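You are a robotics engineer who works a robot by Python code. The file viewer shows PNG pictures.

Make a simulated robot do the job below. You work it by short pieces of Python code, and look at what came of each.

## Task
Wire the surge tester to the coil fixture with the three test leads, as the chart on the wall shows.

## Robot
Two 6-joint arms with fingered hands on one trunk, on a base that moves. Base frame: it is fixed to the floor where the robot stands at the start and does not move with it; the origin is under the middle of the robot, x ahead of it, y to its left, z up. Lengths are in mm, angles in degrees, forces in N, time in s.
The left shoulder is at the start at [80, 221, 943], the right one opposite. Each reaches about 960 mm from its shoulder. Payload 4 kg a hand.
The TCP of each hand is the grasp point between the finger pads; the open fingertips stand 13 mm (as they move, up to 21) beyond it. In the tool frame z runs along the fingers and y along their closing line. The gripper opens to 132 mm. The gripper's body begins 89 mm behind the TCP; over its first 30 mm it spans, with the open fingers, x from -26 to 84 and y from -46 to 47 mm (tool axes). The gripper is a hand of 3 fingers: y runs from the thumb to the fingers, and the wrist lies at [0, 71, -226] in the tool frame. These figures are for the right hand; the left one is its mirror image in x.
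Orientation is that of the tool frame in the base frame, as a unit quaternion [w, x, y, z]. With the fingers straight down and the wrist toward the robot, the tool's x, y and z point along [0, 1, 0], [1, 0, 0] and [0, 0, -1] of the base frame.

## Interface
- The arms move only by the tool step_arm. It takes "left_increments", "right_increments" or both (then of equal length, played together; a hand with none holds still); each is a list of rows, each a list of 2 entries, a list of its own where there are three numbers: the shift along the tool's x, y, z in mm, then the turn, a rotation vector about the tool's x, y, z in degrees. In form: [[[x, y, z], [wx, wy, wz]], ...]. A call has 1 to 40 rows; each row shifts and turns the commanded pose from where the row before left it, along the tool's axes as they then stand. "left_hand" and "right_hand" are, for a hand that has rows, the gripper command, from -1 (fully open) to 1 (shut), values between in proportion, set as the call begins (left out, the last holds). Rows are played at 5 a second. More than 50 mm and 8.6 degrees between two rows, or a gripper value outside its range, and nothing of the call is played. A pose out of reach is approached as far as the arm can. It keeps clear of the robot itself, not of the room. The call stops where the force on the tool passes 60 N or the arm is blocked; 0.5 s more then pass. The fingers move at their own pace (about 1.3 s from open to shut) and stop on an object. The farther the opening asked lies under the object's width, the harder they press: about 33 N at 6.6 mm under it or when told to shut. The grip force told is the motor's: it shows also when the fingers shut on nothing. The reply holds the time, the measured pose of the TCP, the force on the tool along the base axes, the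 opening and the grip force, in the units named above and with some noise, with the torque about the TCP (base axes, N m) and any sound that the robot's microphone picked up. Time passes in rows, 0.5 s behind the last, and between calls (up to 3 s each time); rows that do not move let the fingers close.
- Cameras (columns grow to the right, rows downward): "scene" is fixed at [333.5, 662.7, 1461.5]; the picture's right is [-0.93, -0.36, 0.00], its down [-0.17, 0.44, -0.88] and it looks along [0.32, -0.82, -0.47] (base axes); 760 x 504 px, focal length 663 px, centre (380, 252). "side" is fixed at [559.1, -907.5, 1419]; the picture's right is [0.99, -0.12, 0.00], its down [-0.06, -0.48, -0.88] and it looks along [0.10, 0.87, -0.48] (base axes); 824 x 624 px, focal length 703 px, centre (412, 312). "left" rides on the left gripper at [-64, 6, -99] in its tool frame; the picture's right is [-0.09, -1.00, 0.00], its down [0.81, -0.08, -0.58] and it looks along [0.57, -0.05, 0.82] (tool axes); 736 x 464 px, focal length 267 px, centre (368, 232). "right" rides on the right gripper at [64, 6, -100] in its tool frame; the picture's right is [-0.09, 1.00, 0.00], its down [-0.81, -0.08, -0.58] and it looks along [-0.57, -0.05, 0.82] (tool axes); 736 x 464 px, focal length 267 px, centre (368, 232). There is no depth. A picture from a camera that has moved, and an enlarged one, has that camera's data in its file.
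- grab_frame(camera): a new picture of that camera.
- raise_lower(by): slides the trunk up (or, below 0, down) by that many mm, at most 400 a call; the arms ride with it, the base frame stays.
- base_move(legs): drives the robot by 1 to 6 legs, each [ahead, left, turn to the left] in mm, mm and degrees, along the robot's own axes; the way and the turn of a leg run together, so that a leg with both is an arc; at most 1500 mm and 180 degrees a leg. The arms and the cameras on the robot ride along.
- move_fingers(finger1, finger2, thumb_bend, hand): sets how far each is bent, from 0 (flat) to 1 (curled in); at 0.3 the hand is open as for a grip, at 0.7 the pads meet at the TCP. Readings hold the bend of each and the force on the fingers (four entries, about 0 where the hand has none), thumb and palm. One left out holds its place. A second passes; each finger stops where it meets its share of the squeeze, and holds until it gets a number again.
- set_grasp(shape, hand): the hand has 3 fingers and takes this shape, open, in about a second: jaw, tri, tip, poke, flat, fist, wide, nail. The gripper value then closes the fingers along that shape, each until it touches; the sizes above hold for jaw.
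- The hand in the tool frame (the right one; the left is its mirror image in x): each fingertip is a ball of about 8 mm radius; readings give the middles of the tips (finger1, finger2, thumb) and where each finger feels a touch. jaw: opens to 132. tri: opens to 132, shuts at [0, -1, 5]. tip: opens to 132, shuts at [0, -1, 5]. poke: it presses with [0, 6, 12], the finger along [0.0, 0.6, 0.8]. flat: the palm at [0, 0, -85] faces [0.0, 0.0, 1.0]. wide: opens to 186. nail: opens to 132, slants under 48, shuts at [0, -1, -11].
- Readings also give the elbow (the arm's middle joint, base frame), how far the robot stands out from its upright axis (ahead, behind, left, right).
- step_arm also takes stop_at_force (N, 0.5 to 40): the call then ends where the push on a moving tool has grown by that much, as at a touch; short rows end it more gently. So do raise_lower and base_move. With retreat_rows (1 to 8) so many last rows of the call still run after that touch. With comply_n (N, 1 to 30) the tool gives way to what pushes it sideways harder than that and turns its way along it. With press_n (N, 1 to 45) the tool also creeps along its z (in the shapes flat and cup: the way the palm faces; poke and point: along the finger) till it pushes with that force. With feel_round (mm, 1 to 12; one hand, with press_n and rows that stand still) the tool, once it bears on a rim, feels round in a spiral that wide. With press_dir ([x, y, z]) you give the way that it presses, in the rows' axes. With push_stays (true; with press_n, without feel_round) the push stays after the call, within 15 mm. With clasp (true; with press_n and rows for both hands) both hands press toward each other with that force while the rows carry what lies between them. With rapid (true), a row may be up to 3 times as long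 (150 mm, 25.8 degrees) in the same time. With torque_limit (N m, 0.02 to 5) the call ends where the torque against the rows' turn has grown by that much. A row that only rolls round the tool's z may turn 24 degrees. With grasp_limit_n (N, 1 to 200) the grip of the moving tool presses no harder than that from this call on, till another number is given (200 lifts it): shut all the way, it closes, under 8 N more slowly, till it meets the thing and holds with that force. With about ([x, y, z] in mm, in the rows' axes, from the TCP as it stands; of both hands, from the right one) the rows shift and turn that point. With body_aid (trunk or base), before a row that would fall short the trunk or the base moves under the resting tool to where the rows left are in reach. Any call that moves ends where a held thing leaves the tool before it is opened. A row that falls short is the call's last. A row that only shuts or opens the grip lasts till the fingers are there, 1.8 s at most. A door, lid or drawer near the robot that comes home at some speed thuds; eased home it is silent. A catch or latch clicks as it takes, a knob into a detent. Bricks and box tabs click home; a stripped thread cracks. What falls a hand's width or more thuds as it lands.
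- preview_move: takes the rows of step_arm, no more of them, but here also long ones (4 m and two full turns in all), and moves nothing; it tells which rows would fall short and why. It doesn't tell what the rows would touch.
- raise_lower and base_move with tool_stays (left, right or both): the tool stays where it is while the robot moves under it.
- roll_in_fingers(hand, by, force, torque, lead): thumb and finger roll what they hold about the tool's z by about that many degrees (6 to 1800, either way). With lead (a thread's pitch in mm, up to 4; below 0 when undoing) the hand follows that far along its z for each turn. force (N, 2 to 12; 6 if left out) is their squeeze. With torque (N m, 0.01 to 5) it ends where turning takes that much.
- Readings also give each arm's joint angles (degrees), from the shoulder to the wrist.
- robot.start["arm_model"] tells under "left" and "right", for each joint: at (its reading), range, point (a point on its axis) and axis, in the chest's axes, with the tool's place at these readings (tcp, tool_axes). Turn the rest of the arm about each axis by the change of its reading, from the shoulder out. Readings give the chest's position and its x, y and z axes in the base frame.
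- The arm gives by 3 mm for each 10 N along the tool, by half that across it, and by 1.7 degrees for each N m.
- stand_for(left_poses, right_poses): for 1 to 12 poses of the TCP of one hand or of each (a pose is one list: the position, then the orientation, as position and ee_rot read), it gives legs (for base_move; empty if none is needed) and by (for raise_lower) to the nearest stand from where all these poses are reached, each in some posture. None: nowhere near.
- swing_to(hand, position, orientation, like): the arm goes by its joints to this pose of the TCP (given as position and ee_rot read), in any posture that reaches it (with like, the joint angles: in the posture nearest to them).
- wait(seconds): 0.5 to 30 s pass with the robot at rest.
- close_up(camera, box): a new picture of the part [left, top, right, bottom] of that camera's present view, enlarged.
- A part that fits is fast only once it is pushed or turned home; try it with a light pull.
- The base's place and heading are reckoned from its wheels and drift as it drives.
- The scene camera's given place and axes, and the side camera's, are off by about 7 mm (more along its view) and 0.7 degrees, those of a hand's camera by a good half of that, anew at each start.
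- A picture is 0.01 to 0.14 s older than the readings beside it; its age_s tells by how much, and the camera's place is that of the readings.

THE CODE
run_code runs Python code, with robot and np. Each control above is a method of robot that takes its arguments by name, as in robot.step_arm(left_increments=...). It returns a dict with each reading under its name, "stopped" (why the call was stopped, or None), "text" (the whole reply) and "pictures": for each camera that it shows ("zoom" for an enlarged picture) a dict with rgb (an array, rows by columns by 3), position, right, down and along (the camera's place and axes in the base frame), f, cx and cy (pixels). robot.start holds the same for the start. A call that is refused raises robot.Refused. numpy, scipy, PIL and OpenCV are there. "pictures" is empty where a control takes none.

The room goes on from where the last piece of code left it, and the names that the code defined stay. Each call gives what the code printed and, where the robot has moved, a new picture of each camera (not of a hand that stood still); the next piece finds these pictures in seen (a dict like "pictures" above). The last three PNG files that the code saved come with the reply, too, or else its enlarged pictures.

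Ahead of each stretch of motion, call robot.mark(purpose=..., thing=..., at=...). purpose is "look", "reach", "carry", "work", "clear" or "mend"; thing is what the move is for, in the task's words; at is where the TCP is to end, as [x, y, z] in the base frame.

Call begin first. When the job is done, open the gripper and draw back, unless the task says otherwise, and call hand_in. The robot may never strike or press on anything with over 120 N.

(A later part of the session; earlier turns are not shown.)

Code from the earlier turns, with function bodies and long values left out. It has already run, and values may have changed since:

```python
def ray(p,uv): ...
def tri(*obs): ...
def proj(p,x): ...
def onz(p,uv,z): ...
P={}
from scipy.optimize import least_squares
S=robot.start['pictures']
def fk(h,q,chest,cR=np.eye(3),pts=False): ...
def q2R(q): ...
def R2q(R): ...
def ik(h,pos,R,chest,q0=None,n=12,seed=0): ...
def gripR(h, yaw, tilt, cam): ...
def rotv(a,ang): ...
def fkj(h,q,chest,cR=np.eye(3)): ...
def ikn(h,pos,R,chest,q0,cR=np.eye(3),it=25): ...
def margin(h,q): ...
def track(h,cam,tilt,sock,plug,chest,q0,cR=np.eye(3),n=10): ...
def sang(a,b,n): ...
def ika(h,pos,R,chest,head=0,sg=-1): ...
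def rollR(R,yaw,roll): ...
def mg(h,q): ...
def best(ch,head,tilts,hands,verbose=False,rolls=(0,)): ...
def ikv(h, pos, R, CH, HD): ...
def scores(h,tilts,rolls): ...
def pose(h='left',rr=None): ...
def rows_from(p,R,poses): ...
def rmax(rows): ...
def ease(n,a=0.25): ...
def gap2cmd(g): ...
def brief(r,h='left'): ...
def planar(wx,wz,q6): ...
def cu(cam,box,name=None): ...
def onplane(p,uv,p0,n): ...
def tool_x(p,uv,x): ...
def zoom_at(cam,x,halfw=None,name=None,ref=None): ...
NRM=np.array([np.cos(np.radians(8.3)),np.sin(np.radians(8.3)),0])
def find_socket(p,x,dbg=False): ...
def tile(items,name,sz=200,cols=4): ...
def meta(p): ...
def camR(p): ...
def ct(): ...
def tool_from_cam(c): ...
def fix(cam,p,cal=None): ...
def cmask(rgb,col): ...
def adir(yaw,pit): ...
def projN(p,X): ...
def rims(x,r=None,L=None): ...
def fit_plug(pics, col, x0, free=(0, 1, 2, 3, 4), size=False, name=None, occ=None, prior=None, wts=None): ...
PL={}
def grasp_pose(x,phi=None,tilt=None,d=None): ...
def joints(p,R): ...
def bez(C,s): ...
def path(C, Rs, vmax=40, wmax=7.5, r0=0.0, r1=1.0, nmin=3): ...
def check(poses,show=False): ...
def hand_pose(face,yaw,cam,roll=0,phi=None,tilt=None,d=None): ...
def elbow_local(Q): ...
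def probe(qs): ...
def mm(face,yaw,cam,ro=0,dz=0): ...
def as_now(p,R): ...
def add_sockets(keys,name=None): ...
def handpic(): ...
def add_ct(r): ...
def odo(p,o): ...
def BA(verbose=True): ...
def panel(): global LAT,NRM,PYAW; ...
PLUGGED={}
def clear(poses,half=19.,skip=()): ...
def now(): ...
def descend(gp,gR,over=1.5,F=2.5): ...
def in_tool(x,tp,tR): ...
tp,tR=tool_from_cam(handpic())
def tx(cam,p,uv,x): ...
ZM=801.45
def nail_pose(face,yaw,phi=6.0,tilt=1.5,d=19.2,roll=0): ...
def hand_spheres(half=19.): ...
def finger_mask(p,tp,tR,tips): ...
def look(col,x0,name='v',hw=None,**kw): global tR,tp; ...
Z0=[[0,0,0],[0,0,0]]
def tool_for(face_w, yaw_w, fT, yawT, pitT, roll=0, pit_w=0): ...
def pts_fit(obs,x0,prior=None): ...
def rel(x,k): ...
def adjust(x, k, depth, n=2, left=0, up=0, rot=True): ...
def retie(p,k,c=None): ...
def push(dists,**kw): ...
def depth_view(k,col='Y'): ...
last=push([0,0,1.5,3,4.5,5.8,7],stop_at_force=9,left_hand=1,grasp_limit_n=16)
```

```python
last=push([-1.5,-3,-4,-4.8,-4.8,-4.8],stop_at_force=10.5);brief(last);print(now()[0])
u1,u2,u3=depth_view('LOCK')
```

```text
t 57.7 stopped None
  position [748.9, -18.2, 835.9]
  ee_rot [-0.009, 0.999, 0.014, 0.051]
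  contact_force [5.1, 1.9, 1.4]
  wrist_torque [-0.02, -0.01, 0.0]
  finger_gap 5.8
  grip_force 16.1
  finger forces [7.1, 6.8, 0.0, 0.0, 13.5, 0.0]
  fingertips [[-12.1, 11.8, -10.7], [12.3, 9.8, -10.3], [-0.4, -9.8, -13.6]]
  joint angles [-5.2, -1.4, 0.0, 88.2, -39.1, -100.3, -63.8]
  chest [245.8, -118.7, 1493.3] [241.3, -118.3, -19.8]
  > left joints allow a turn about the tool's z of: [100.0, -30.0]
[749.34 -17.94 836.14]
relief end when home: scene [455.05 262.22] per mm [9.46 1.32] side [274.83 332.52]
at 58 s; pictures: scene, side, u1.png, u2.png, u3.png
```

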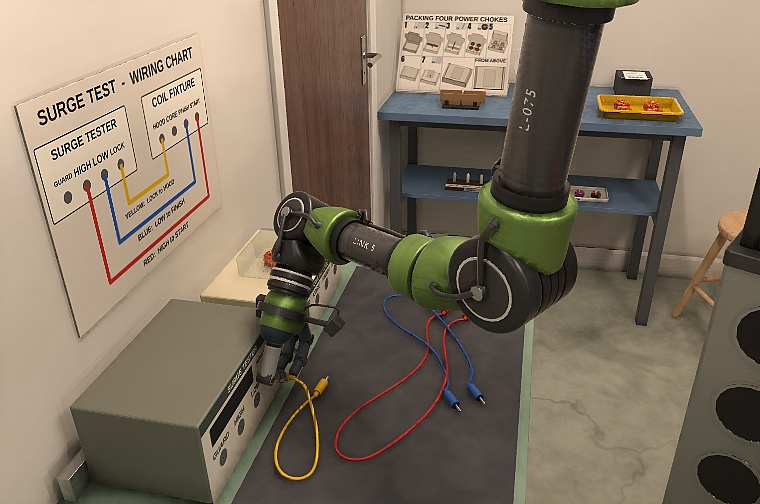

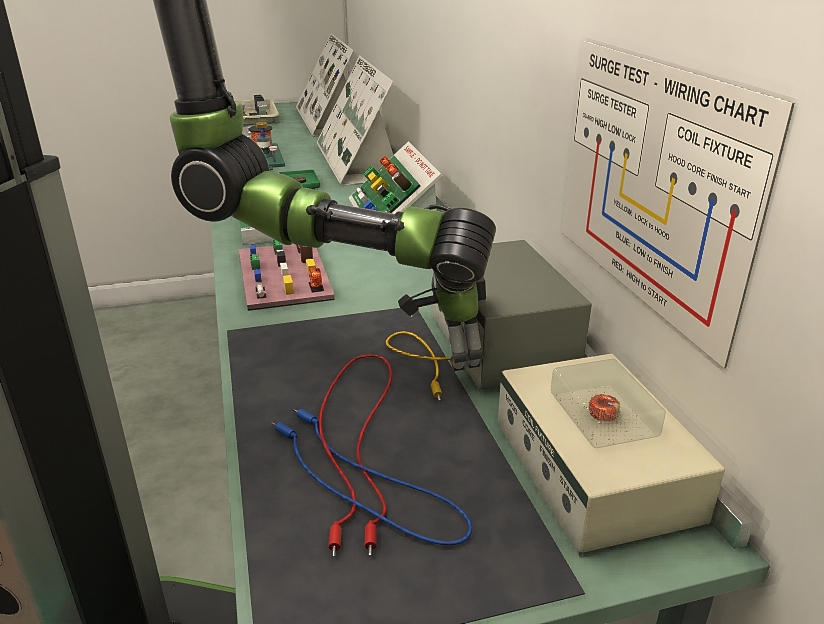

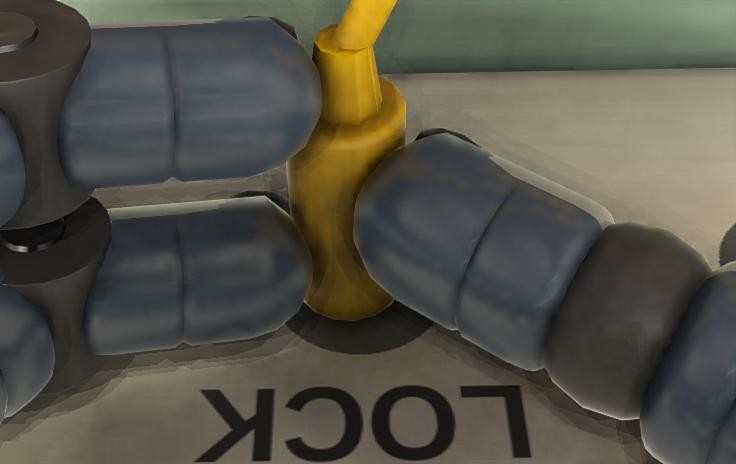

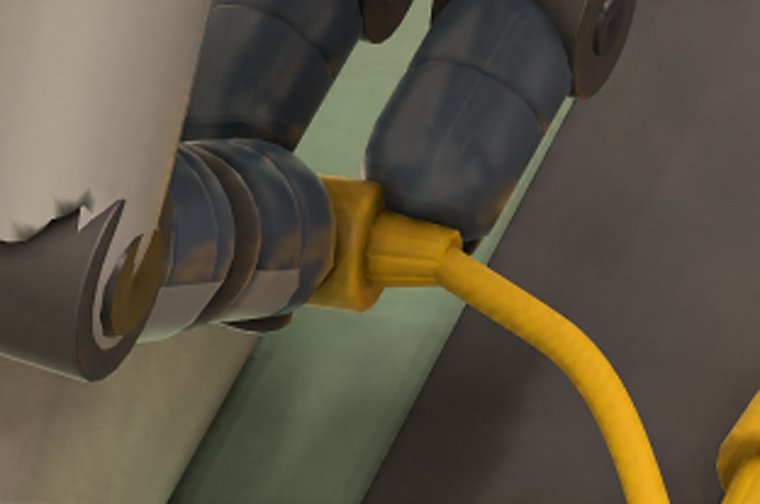

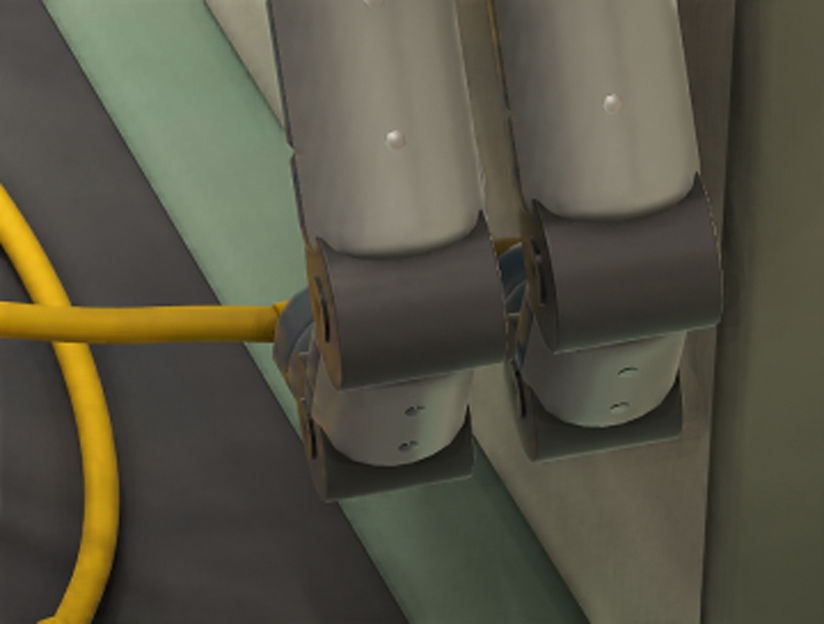

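```python
PLUGGED['LOCK']='Y';PIN=14.0;PLN=28.0
x=PL['Y1'];gp,gR=nail_pose(np.r_[x[:2],ZM+6.5],x[3]);side_=gR[:,1].copy();side_[2]=0
p0,R0=now();pre=gp+18*side_+[0,0,26];top=np.r_[pre[:2],862]
poses=path([p0,p0+[0,0,34]-8*NRM,top+[20,8,8],top+[-6,0,8],top+[0,0,-5],pre],[R0,gR],vmax=16,wmax=7.3,r0=0.12,r1=0.78);check(poses);clear(poses[1:],29)
for o in [12,13]: clear([(gp+o*side_+[0,0,4],gR)],29)
rows=rows_from(p0,R0,poses);print(rmax(rows),robot.preview_move(left_increments=rows)['text'])
for p,R in poses: print(p,round(np.degrees(np.arctan2(R[1,0],R[0,0]))))
```

```text
n 20 margin 13 max step [1. 2. 3. 5. 4. 9.] end [  -3.  -20.  103.  -16.  -46. -152.] min|q6| 46
clearance {'mat': (28.7, 18), 'tester': (-0.2, 10), 'fixture': (43.0, 0), 'hood': (105.0, 0), 'LOCK': (9.8, 18)}
clearance {'mat': (6.7, 0), 'tester': (1.1, 0), 'fixture': (77.1, 0), 'hood': (139.4, 0), 'LOCK': (9.1, 0)}
clearance {'mat': (6.7, 0), 'tester': (2.1, 0), 'fixture': (77.4, 0), 'hood': (139.8, 0), 'LOCK': (8.9, 0)}
(np.float64(12.731486484691082), np.float64(6.831912690372567)) every row is in reach
left fingertips at the last pose, as now bent (base frame): [[675.0, -29.0, 838.0], [675.0, -53.0, 838.0], [695.0, -42.0, 841.0]]
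[748.57 -18.08 839.03] 2
[745.28 -19.01 846.81] 2
[739.12 -21.2  854.78] -1
[733.54 -23.33 859.16] -7
[728.38 -25.35 861.96] -13
[723.62 -27.23 863.79] -20
[719.19 -29.   865.  ] -26
[715.03 -30.66 865.72] -33
[711.13 -32.22 866.06] -40
[707.48 -33.69 866.05] -46
[704.06 -35.08 865.7 ] -53
[700.87 -36.38 865.01] -60
[697.92 -37.59 863.94] -67
[695.24 -38.72 862.39] -74
[692.83 -39.77 860.19] -80
[690.76 -40.73 856.94] -87
[689.07 -41.64 850.93] -93
[688.64 -42.21 838.22] -93
[688.83 -42.25 829.7 ] -93
[688.85 -42.25 826.71] -93
at 58 s; pictures: scene, side
```

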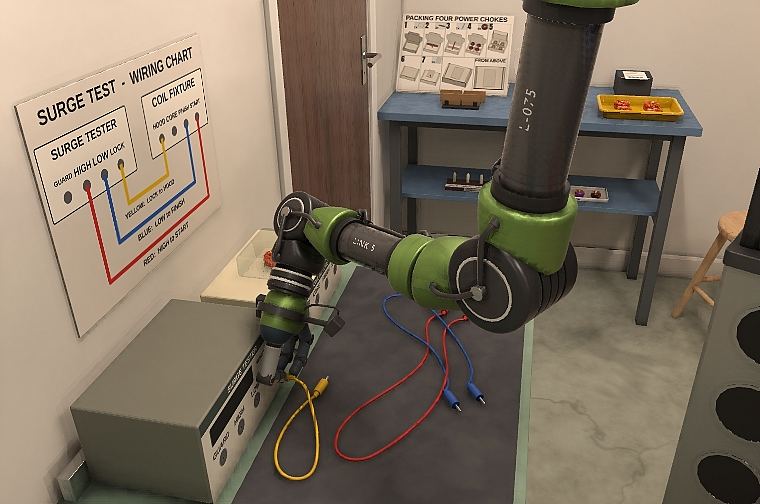

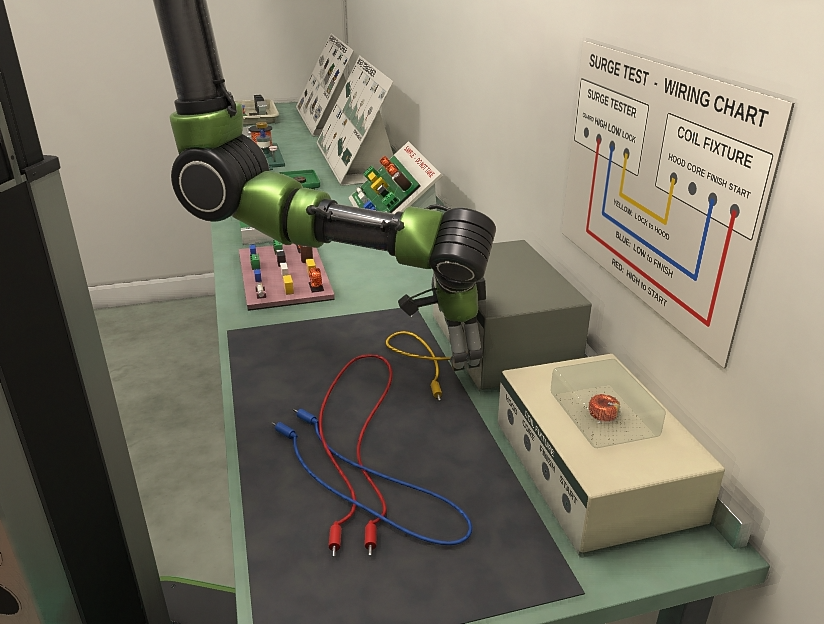

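```python
pre=gp+22*side_+[0,0,26];top=np.r_[pre[:2],862]
poses=path([p0,p0+[0,0,36]-14*NRM,top+[-4,8,8],top+[-14,0,8],top+[0,0,-5],pre],[R0,gR],vmax=16,wmax=7.3,r0=0.16,r1=0.8);check(poses);clear(poses[1:],30);clear(poses[5:],30)
robot.mark(purpose='clear',thing='yellow test lead',at=poses[2][0].tolist())
last=robot.step_arm(left_increments=[Z0],left_hand=gap2cmd(42));brief(last)
p0,R0=now();rows=rows_from(p0,R0,poses)
robot.mark(purpose='reach',thing='yellow test lead',at=(gp+14*side_).tolist())
last=robot.step_arm(left_increments=rows);brief(last);add_ct(last);print(now()[0],pre)
x,pics=look('Y',PL['Y1'])
g3=zoom_at('side',[735,-45,835],name='g3',halfw=45,ref=fix('side',S['side']));g2=zoom_at('scene',[735,-35,835],name='g2',halfw=45,ref=fix('scene',S['scene']))
```

```text
n 21 margin 12 max step [2. 2. 3. 5. 5. 9.] end [  -4.  -20.  104.  -17.  -46. -152.] min|q6| 46
clearance {'mat': (28.7, 19), 'tester': (7.9, 0), 'fixture': (43.2, 0), 'hood': (105.4, 0), 'LOCK': (10.6, 19)}
clearance {'mat': (28.7, 15), 'tester': (10.5, 15), 'fixture': (76.1, 0), 'hood': (132.8, 0), 'LOCK': (10.6, 15)}
t 60.0 stopped None
  position [748.8, -18.1, 836.6]
  ee_rot [-0.01, 0.999, 0.013, 0.049]
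  contact_force [0.3, -0.4, 0.2]
  wrist_torque [-0.02, 0.0, 0.0]
  finger_gap 41.1
  grip_force 0.1
  finger forces [0.0, 0.1, 0.0, 0.0, 0.1, 0.0]
  fingertips [[-11.8, 29.1, -9.7], [11.8, 30.2, -9.4], [0.5, -30.1, -12.0]]
  joint angles [-5.2, -1.3, 0.0, 88.0, -39.1, -100.5, -64.0]
  chest [245.7, -118.2, 1493.8] [241.3, -118.3, -19.8]
  > left joints allow a turn about the tool's z of: [100.0, -30.0]
t 64.7 stopped None
  position [682.0, -40.1, 826.4]
  ee_rot [-0.01, -0.692, 0.722, -0.012]
  contact_force [0.4, 0.2, 0.3]
  wrist_torque [0.0, -0.02, 0.02]
  finger_gap 41.3
  grip_force 0.1
  finger forces [0.0, 0.1, 0.1, 0.0, 0.0, 0.0]
  fingertips [[-11.8, 29.1, -9.7], [11.8, 30.2, -9.4], [0.5, -30.1, -12.0]]
  joint angles [-3.3, -20.9, 0.0, 104.1, -16.6, -45.6, -151.1]
  chest [244.3, -119.3, 1493.4] [241.2, -118.3, -19.8]
  > left joints allow a turn about the tool's z of: [10.0, -110.0]
[682.04 -40.04 826.29] [684.86 -42.05 826.71]
plug [706.85 -63.64 808.19 -87.15  -0.  ] res 0.21 [91, 111, 100] | in tool: face [ 22.   -25.72  18.77] yaw 5.3 pitch 1.8
at 65 s; pictures: scene, left, side, v.png, g3.png, g2.png
```

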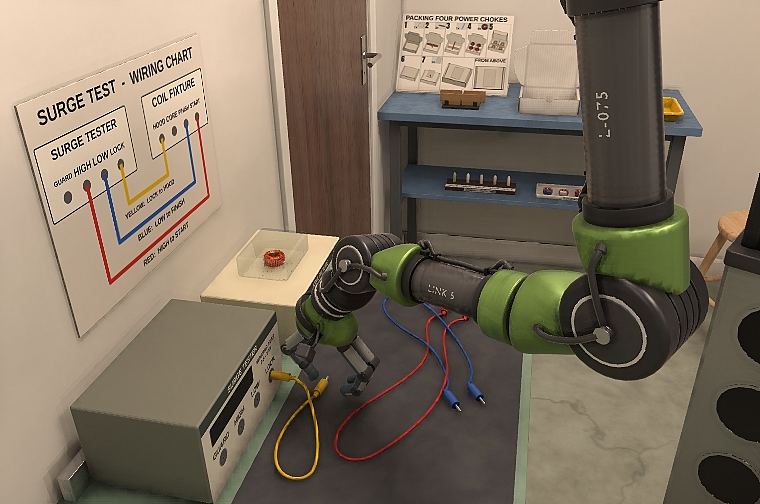

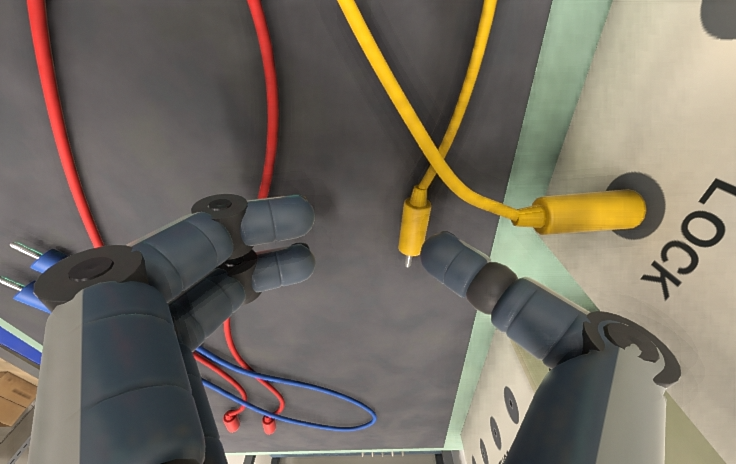

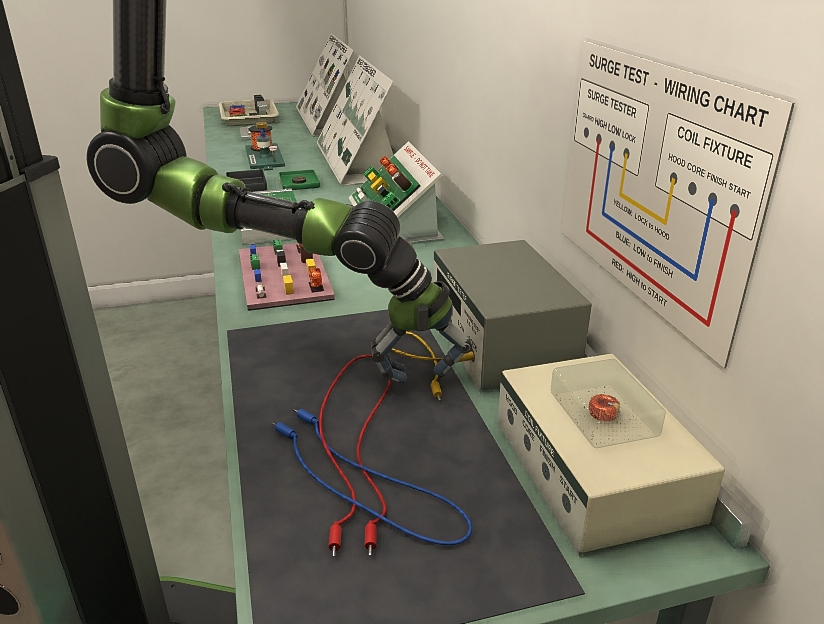

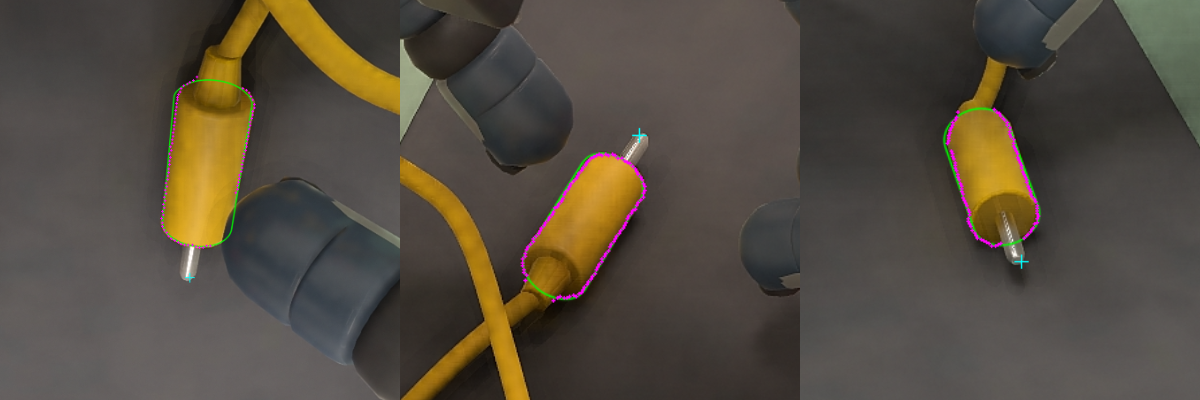

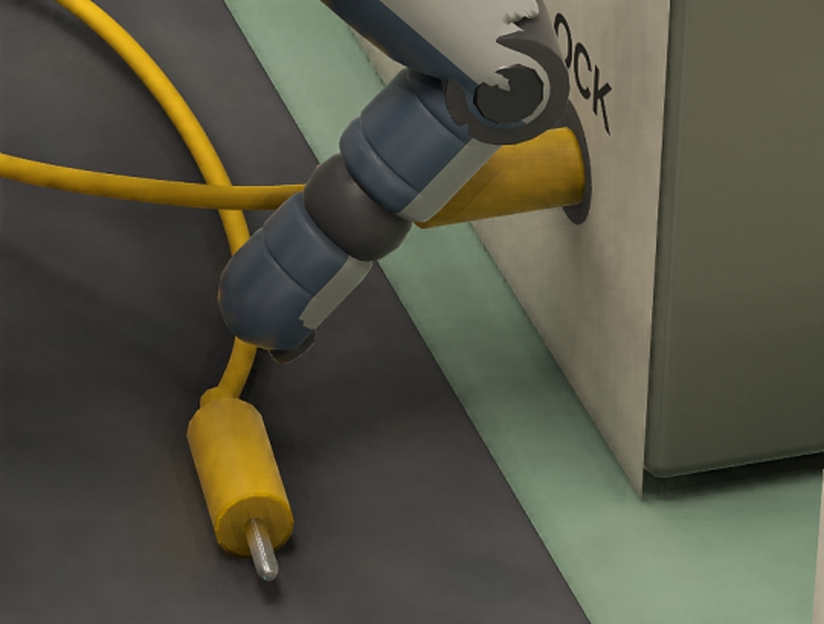

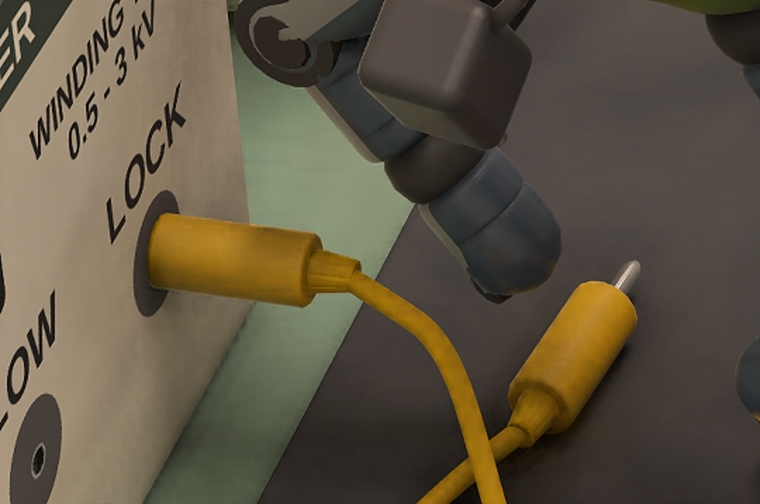

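```python
tb=tri((fix('side',g3),(273,296)),(fix('scene',g2),(509,243)));print('thumb ball',tb,tR.T@(tb[0]-tp))
for uv in [(510,92),(568,92)]:
    t=tx('side',g3,uv,11.5);w=tp+tR@np.array([-11.5,t[1],t[2]]);print(t,'to panel',(P['LOCK']-w)@NRM)
xf,e,n=fit_plug(pics[1:],'Y',x);print(xf,e,n)
xl,e,n=fit_plug([fix('scene',g2),fix('side',g3)],'Y',np.r_[P['LOCK'],PYAW,0],occ=(tp,tR,last['left_fingertips']));print(xl,P['LOCK'],e,n)
```

```text
thumb ball (array([712.64, -41.81, 837.98]), [0.1951945220060147, 0.19519452200604526]) [  0.9  -30.63 -11.7 ]
[ 11.5  -66.46 -54.09] to panel 19.89327969230299
[ 11.5  -75.77 -53.59] to panel 10.747596376994974
[706.71 -63.56 808.19 -87.14  -0.03] 0.17973995988337244 [110, 93]
[767.28 -14.96 841.79   8.24   0.05] [766.91 -14.97 841.58] 0.165993404516703 [110, 64]
at 65 s; pictures: none, as the robot has not moved
```

```python
p0,R0=now();gp,gR=nail_pose(np.r_[xf[:2],ZM+6.5],xf[3],d=18.9)
off=(p0-gp)@side_-7.5;tgt=gp+off*side_;print(off,tgt,p0)
ps=[(np.r_[p0[:2]+(tgt-p0)[:2]*s,tgt[2]+h],gR) for s,h in [(.4,23),(.85,17),(1,10),(1,5),(1,2)]]
robot.mark(purpose='reach',thing='yellow test lead',at=tgt.tolist())
last=robot.step_arm(left_increments=rows_from(p0,R0,ps),stop_at_force=2.5);brief(last);add_ct(last);print(now()[0],tgt)
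x,pics=look('Y',xf)
g3=zoom_at('side',[735,-45,825],name='g3',halfw=45,ref=fix('side',S['side']))
```

```text
17.332621274659356 [689.43 -42.49 800.71] [682.04 -40.04 826.29]
t 66.2 stopped None
  position [689.2, -42.8, 804.8]
  ee_rot [-0.009, -0.685, 0.729, -0.007]
  contact_force [-0.5, 1.1, -0.5]
  wrist_torque [-0.02, -0.03, 0.01]
  finger_gap 41.3
  grip_force 0.0
  finger forces [0.0, 0.1, 0.0, 0.0, 0.0, 0.0]
  fingertips [[-11.8, 29.1, -9.7], [11.8, 30.2, -9.4], [0.5, -30.1, -12.0]]
  joint angles [-3.3, -18.8, 0.0, 98.9, -17.0, -42.7, -151.3]
  chest [244.5, -119.3, 1493.4] [241.3, -118.3, -19.8]
  > left joints allow a turn about the tool's z of: [10.0, -120.0]
[689.51 -43.19 803.94] [689.43 -42.49 800.71]
plug [707.09 -63.66 807.85 -87.2    0.07] res 0.29 [83, 99, 87] | in tool: face [ 19.12 -18.43  -4.39] yaw 6.2 pitch 1.2
at 66 s; pictures: scene, left, side, v.png, g3.png
```

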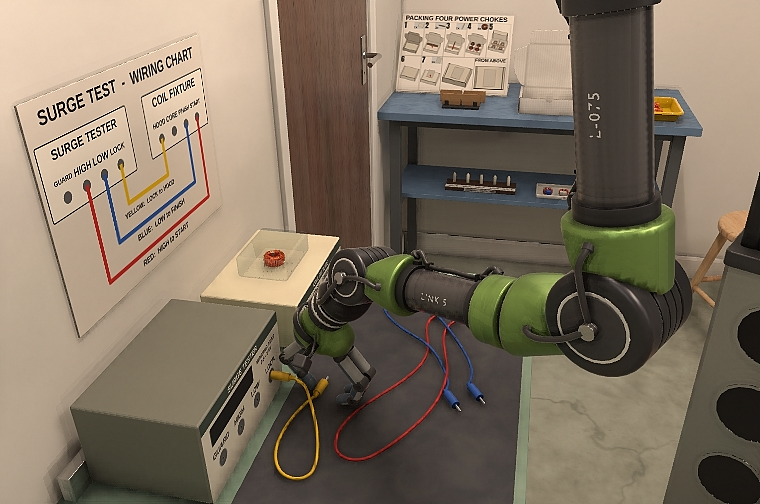

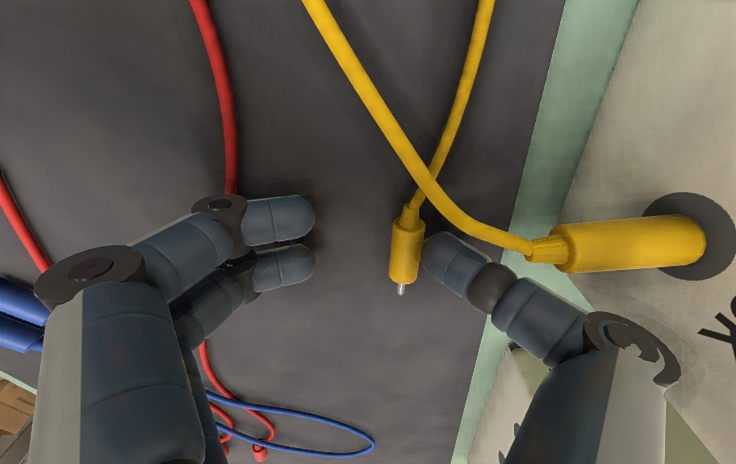

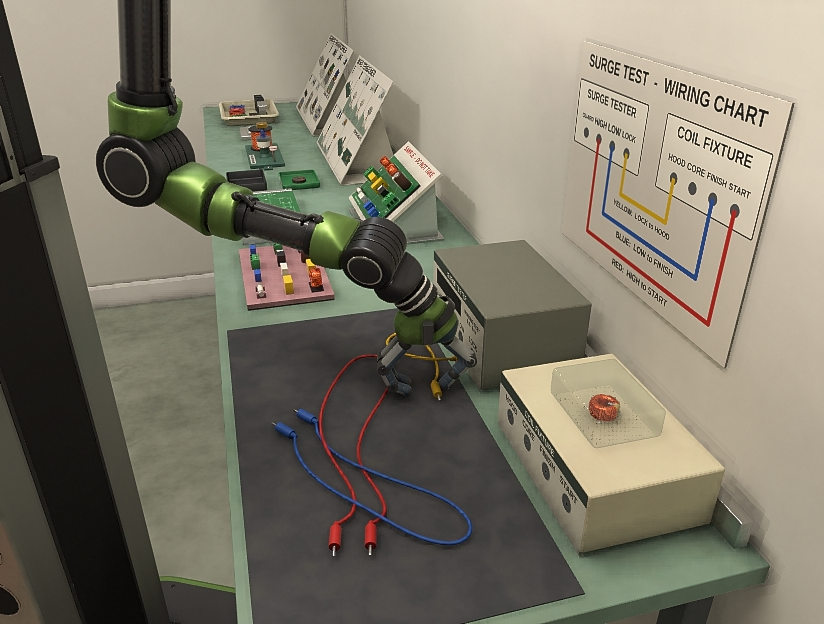

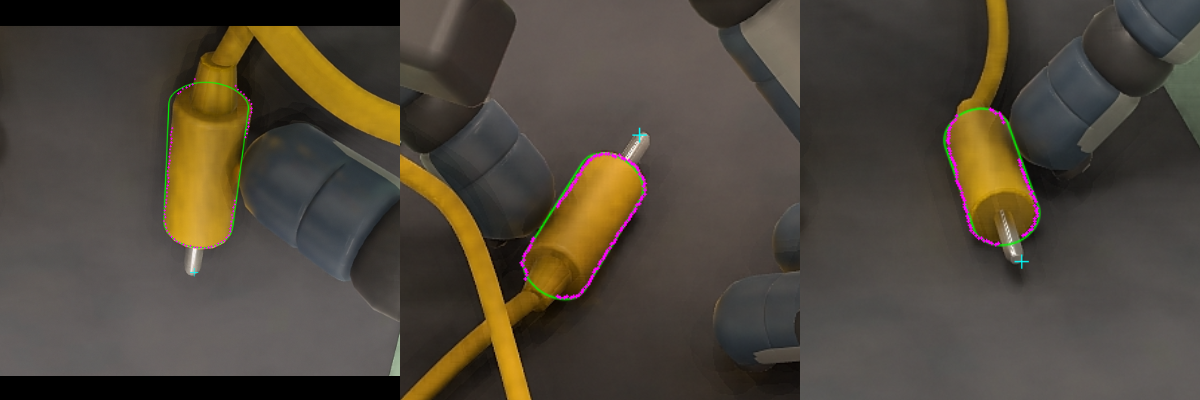

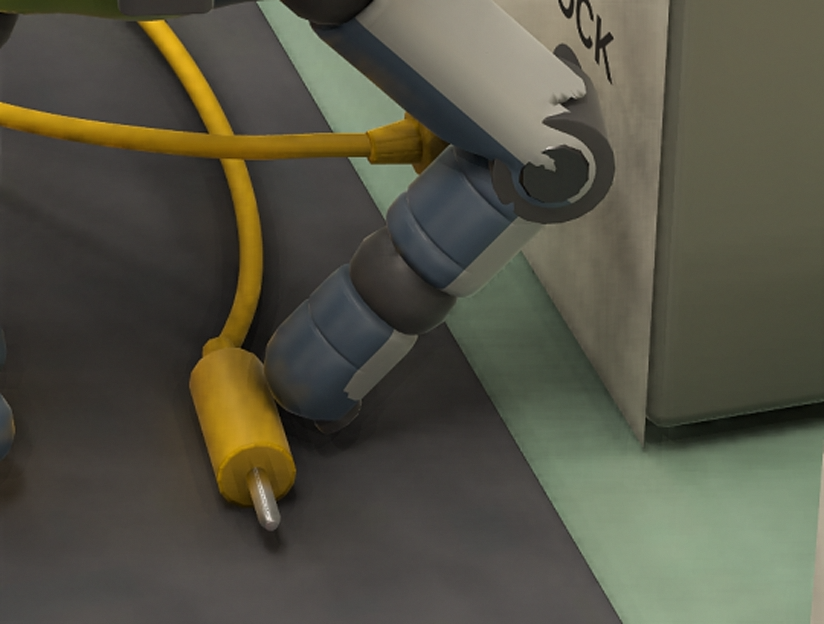

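```python
last=robot.step_arm(left_increments=[Z0]*4,press_n=3);brief(last)
last=robot.step_arm(left_increments=[Z0]*3,left_hand=1,grasp_limit_n=5,press_n=3);brief(last);add_ct(last);print(now()[0])
x0=x.copy();x0[:3]+=16*side_
x,pics=look('Y',x0)
hA=cu('left',[310,195,440,320],'u1')
```

```text
t 67.2 stopped None
  position [689.0, -43.2, 801.4]
  ee_rot [-0.009, -0.685, 0.729, -0.007]
  contact_force [1.6, -0.3, 1.5]
  wrist_torque [-0.03, -0.03, 0.01]
  finger_gap 41.7
  grip_force 0.0
  finger forces [0.1, 0.0, 0.0, 0.1, 1.9, 0.1]
  fingertips [[-11.8, 29.1, -9.7], [11.8, 30.2, -9.4], [0.5, -30.1, -12.0]]
  joint angles [-3.4, -18.7, 0.0, 98.1, -17.3, -42.1, -150.9]
  chest [244.5, -119.3, 1493.4] [241.3, -118.3, -19.8]
  > left joints allow a turn about the tool's z of: [10.0, -130.0]
t 71.2 stopped None
  position [690.1, -43.7, 799.7]
  ee_rot [-0.008, -0.685, 0.728, -0.008]
  contact_force [0.3, 1.7, 4.2]
  wrist_torque [0.0, -0.09, 0.04]
  finger_gap 10.1
  grip_force 5.2
  finger forces [1.6, 1.8, 0.0, 0.0, 5.6, 0.0]
  fingertips [[-12.3, 2.3, -12.0], [12.2, 2.1, -12.2], [-0.3, -22.6, -12.2]]
  joint angles [-3.4, -18.6, 0.0, 97.9, -17.5, -41.9, -150.8]
  chest [244.1, -119.1, 1493.4] [241.3, -118.3, -19.8]
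  > left joints allow a turn about the tool's z of: [10.0, -130.0]
[689.33 -43.27 799.73]
plug [699.93 -63.82 807.84 -87.21  -0.36] res 0.15 [41, 32, 51] | in tool: face [ 20.44 -12.6   -7.64] yaw 6.2 pitch 1.6
at 71 s; pictures: scene, left, side, v.png, u1.png
```

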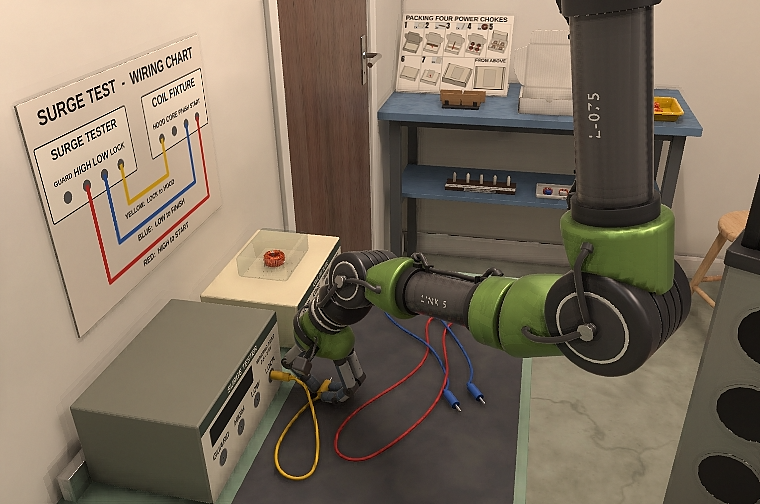

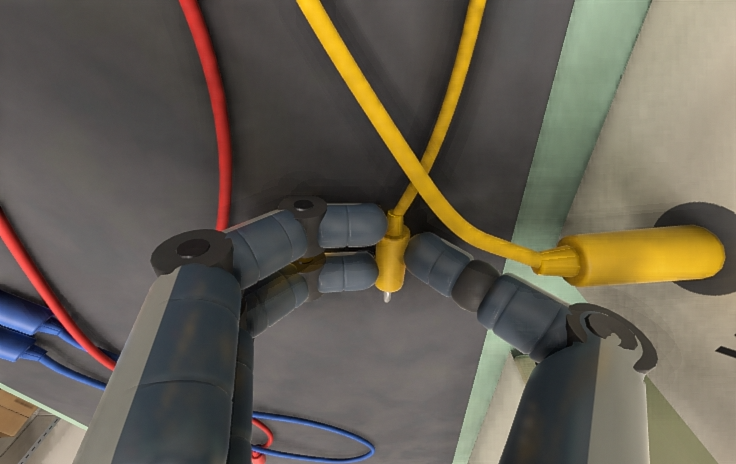

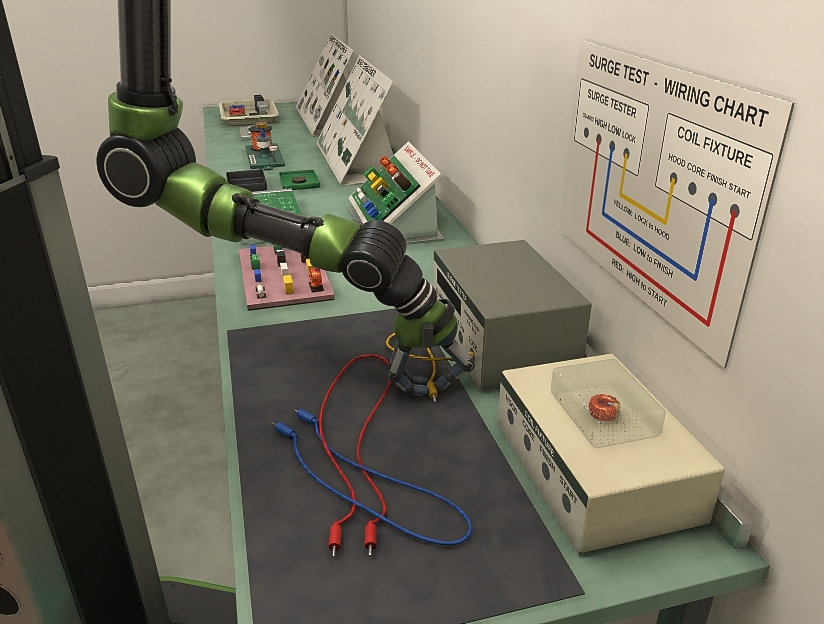

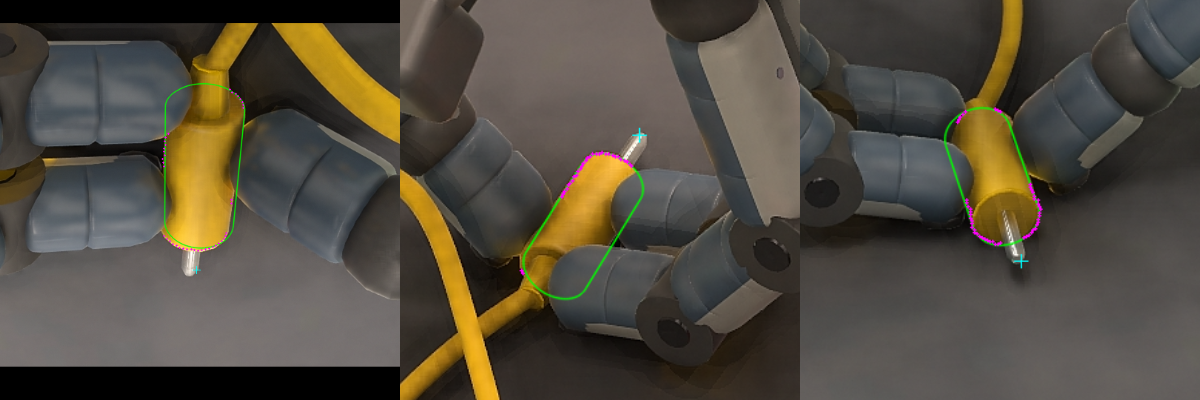

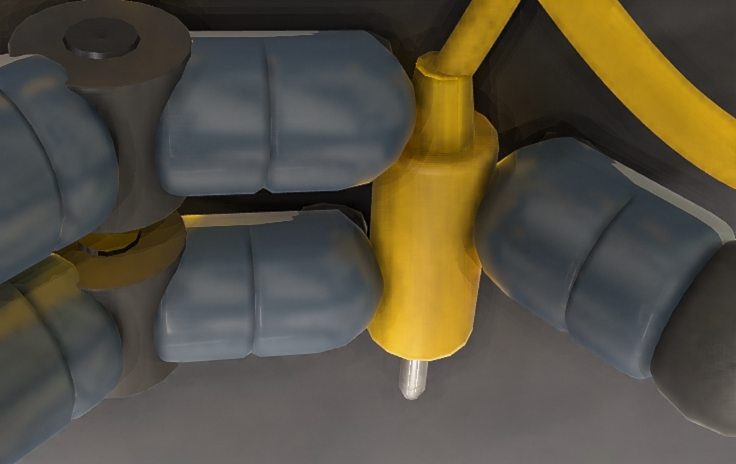

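```python
robot.mark(purpose='carry',thing='yellow test lead',at=(P['HOOD']-21*NRM-[0,0,7]).tolist())
p0,R0=now()
last=robot.step_arm(left_increments=rows_from(p0,R0,[(p0+[0,0,5],R0),(p0+[-1,-2,12],R0),(p0+[-2,-6,18],R0)]));brief(last);add_ct(last)
x0=x.copy();x0[:3]+=now()[0]-p0
x,pics=look('Y',x0)
hB=cu('left',[310,195,440,320],'u1')
```

```text
t 72.4 stopped None
  position [686.0, -49.7, 817.1]
  ee_rot [-0.009, -0.685, 0.728, -0.008]
  contact_force [-0.2, 0.4, 0.0]
  wrist_torque [-0.01, 0.0, 0.02]
  finger_gap 9.8
  grip_force 4.9
  finger forces [1.5, 1.2, 0.1, 0.0, 2.5, 0.0]
  fingertips [[-12.3, 2.3, -12.0], [12.2, 2.1, -12.2], [-0.3, -22.6, -12.2]]
  joint angles [-4.8, -19.2, 0.0, 101.4, -17.6, -45.2, -150.2]
  chest [244.4, -119.3, 1493.4] [241.2, -118.3, -19.8]
  > left joints allow a turn about the tool's z of: [10.0, -120.0]
plug [698.04 -69.78 824.5  -87.64   0.43] res 0.15 [19, 38, 47] | in tool: face [ 20.66 -11.08  -7.56] yaw 5.9 pitch 0.8
at 72 s; pictures: scene, left, side, v.png, u1.png
```

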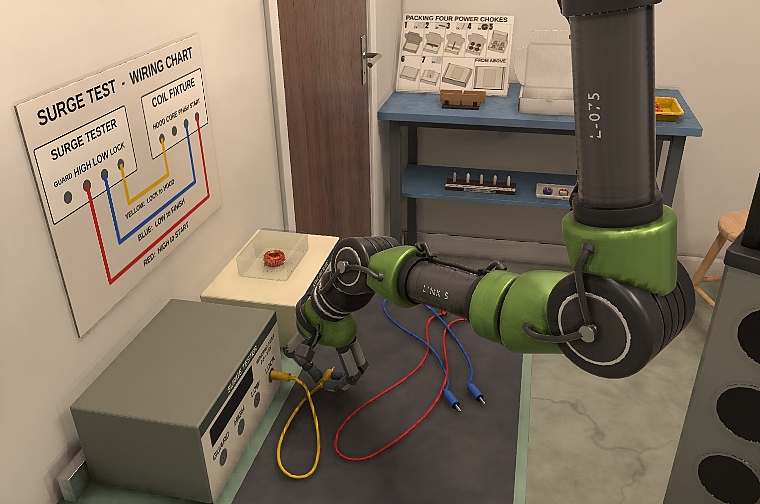

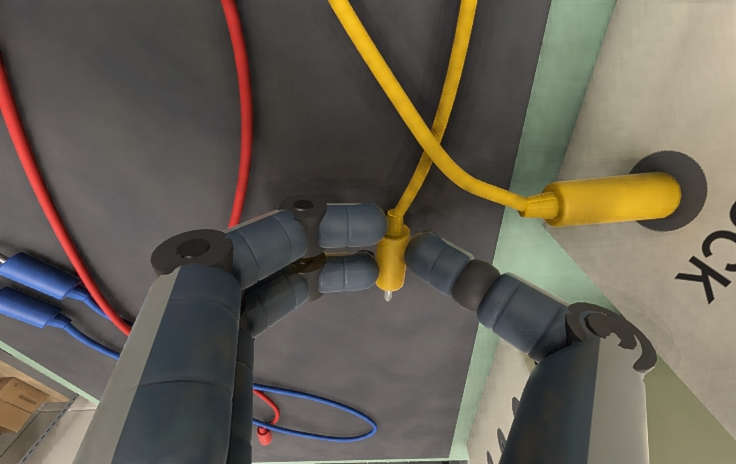

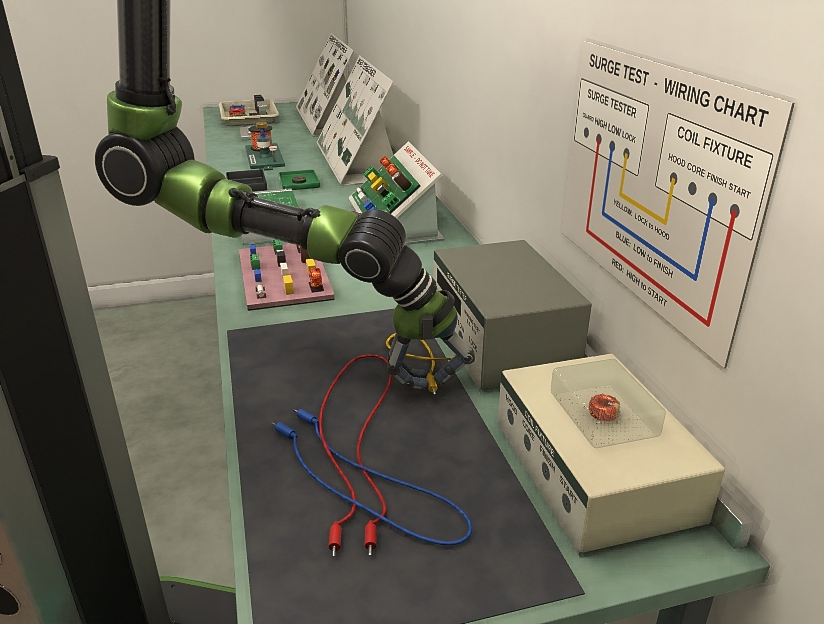

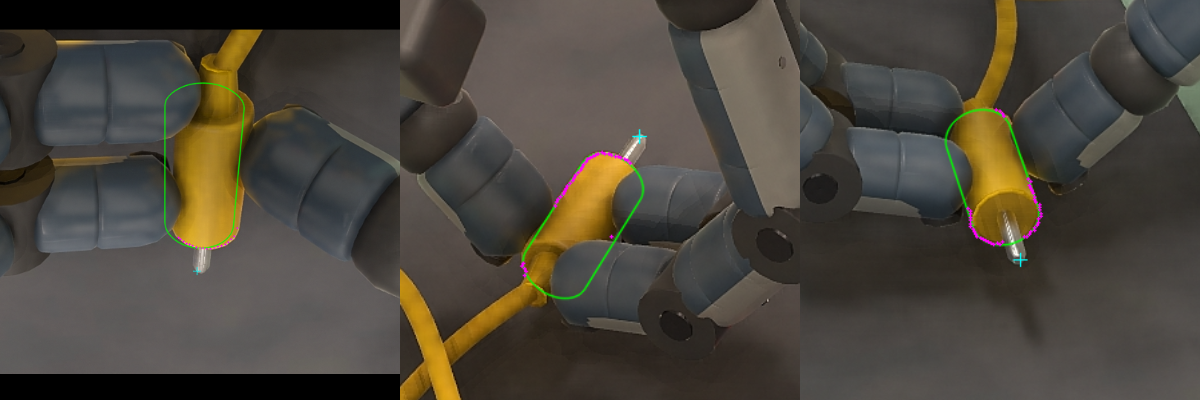

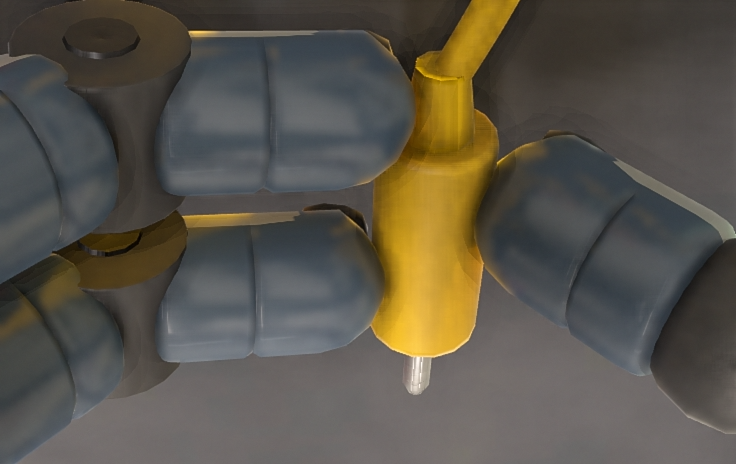

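```python
def toolcam(p):
    t,Rc=ct();q=dict(p);q.update(position=t,right=Rc[:,0],down=Rc[:,1],along=Rc[:,2]);return fix('left',q)
def inhand(p,tip,rel_,zth):
    q=toolcam(p)
    def ax(v): y,pt=np.radians(v[3:]);return np.array([np.cos(y)*np.cos(pt),-np.sin(y)*np.cos(pt),np.sin(pt)])
    def res(v):
        a=ax(v);return np.r_[proj(q,v[:3]+14.35*a)-tip,proj(q,v[:3]-36*a)-rel_,10*((v[:3]-a*v[0]/a[0])[2]-zth)]
    v=least_squares(res,[20,-3,-6,6,3]).x;print('in hand',v);return [v[:3],v[3],v[4]]
inhand(hB,(349,360),(343,48),-7.3);inhand(hB,(412,400),(439,65),-8.0);inhand(hB,(412,400),(439,65),-7.3)
IH=inhand(hB,(416,395),(439,66),-7.7)
IH[2]+=1.0
ip,iR=tool_for(P['HOOD']-(PIN+4)*NRM,PYAW,*IH,roll=-8);p0,R0=now()
poses=path([p0,p0+[-12,-50,18],ip-70*NRM+[0,0,3],ip-25*NRM,ip],[R0,iR],vmax=14,wmax=7,r0=0.1,r1=0.85);check(poses);clear(poses,20)
clear([tool_for(P['HOOD'],PYAW,*IH,roll=-8)],20)
rows=rows_from(p0,R0,poses);print(rmax(rows),robot.preview_move(left_increments=rows)['text'])
```

```text
in hand [18.9  -3.   -5.4   6.25  5.71]
in hand [ 20.84 -11.8   -8.13   4.55  -0.34]
in hand [ 21.32 -11.9   -7.6    4.5   -0.81]
in hand [ 20.94 -12.23  -7.45   5.2    0.69]
n 25 margin 9 max step [3. 2. 2. 3. 4. 7.] end [ -20.   12.   73.  -25. -105.  -49.] min|q6| 45
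clearance {'mat': (19.5, 0), 'tester': (14.0, 0), 'fixture': (22.0, 24), 'hood': (47.6, 24), 'LOCK': (18.0, 0)}
clearance {'mat': (35.3, 0), 'tester': (52.9, 0), 'fixture': (4.0, 0), 'hood': (33.4, 0), 'LOCK': (89.1, 0)}
(np.float64(11.05445513670169), np.float64(5.9308680139092225)) every row is in reach
left fingertips at the last pose, as now bent (base frame): [[736.0, -187.0, 846.0], [760.0, -186.0, 847.0], [747.0, -162.0, 845.0]]
at 72 s; pictures: scene, side
```

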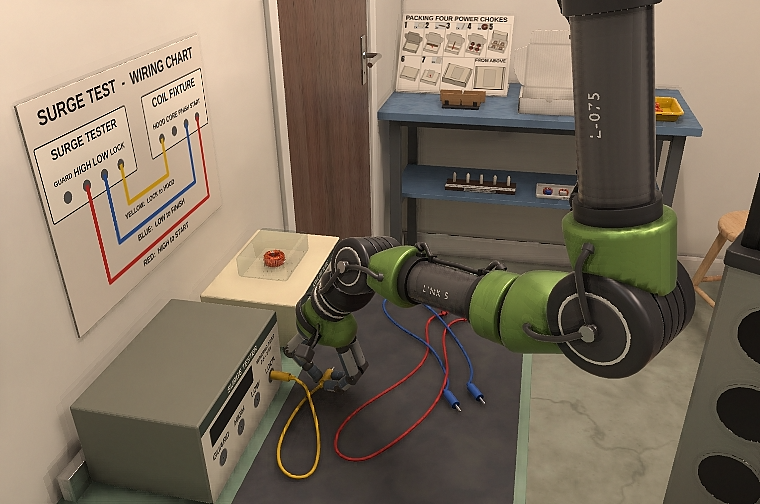

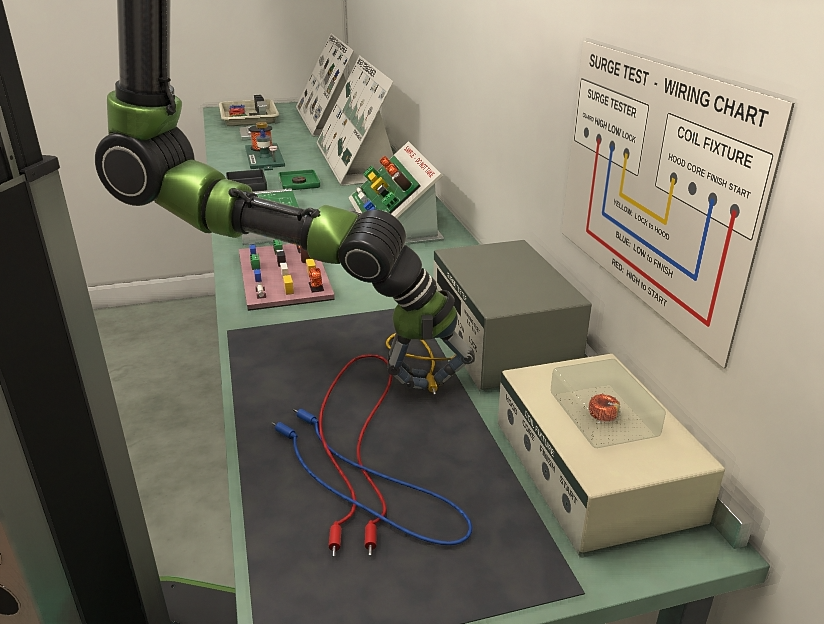

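```python
ip,iR=tool_for(P['HOOD']-(PIN+4)*NRM,PYAW,*IH,roll=-10)
poses=path([p0,p0+[-12,-50,18],ip-70*NRM+[0,0,3],ip-25*NRM,ip],[R0,iR],vmax=16,wmax=7.5,r0=0.1,r1=0.85);check(poses);clear(poses,20)
last=robot.step_arm(left_increments=rows_from(p0,R0,poses),left_hand=1,grasp_limit_n=7);brief(last);add_ct(last);print(now()[0],ip)
def pre_view(k,box=(310,195,440,320)):
    global u1,u2,u3
    u1=cu('left',list(box),'u1')
    u2=zoom_at('scene',P[k]-40*NRM,halfw=30,name='u2',ref=fix('scene',S['scene']));u3=zoom_at('side',P[k]-32*NRM,halfw=36,name='u3',ref=fix('side',S['side']))
    print('socket',find_socket(fix('left',u1),P[k]),proj(fix('left',u1),P[k]))
pre_view('HOOD')
```

```text
n 23 margin 10 max step [3. 2. 2. 3. 4. 8.] end [ -19.   11.   75.  -24. -104.  -49.] min|q6| 45
clearance {'mat': (19.7, 0), 'tester': (14.2, 0), 'fixture': (22.0, 22), 'hood': (48.1, 22), 'LOCK': (18.5, 0)}
t 77.4 stopped None
  position [749.7, -186.0, 837.0]
  ee_rot [0.084, 0.996, 0.027, 0.022]
  contact_force [-0.8, 0.2, 0.1]
  wrist_torque [0.02, -0.02, -0.01]
  finger_gap 7.9
  grip_force 7.2
  finger forces [3.1, 2.9, 0.0, 0.1, 5.4, 0.1]
  fingertips [[-11.4, 1.7, -10.7], [11.8, 1.3, -10.9], [0.5, -21.9, -12.9]]
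  joint angles [-19.2, 10.9, 0.0, 75.1, -24.3, -104.5, -49.4]
  chest [245.0, -119.0, 1493.4] [241.3, -118.3, -19.8]
  > left joints allow a turn about the tool's z of: [120.0, -40.0]
[ 749.6  -186.84  836.55] [ 748.79 -186.85  835.44]
socket [427.14 405.82] [423.29 406.94]
at 77 s; pictures: scene, left, side, u1.png, u2.png, u3.png
```

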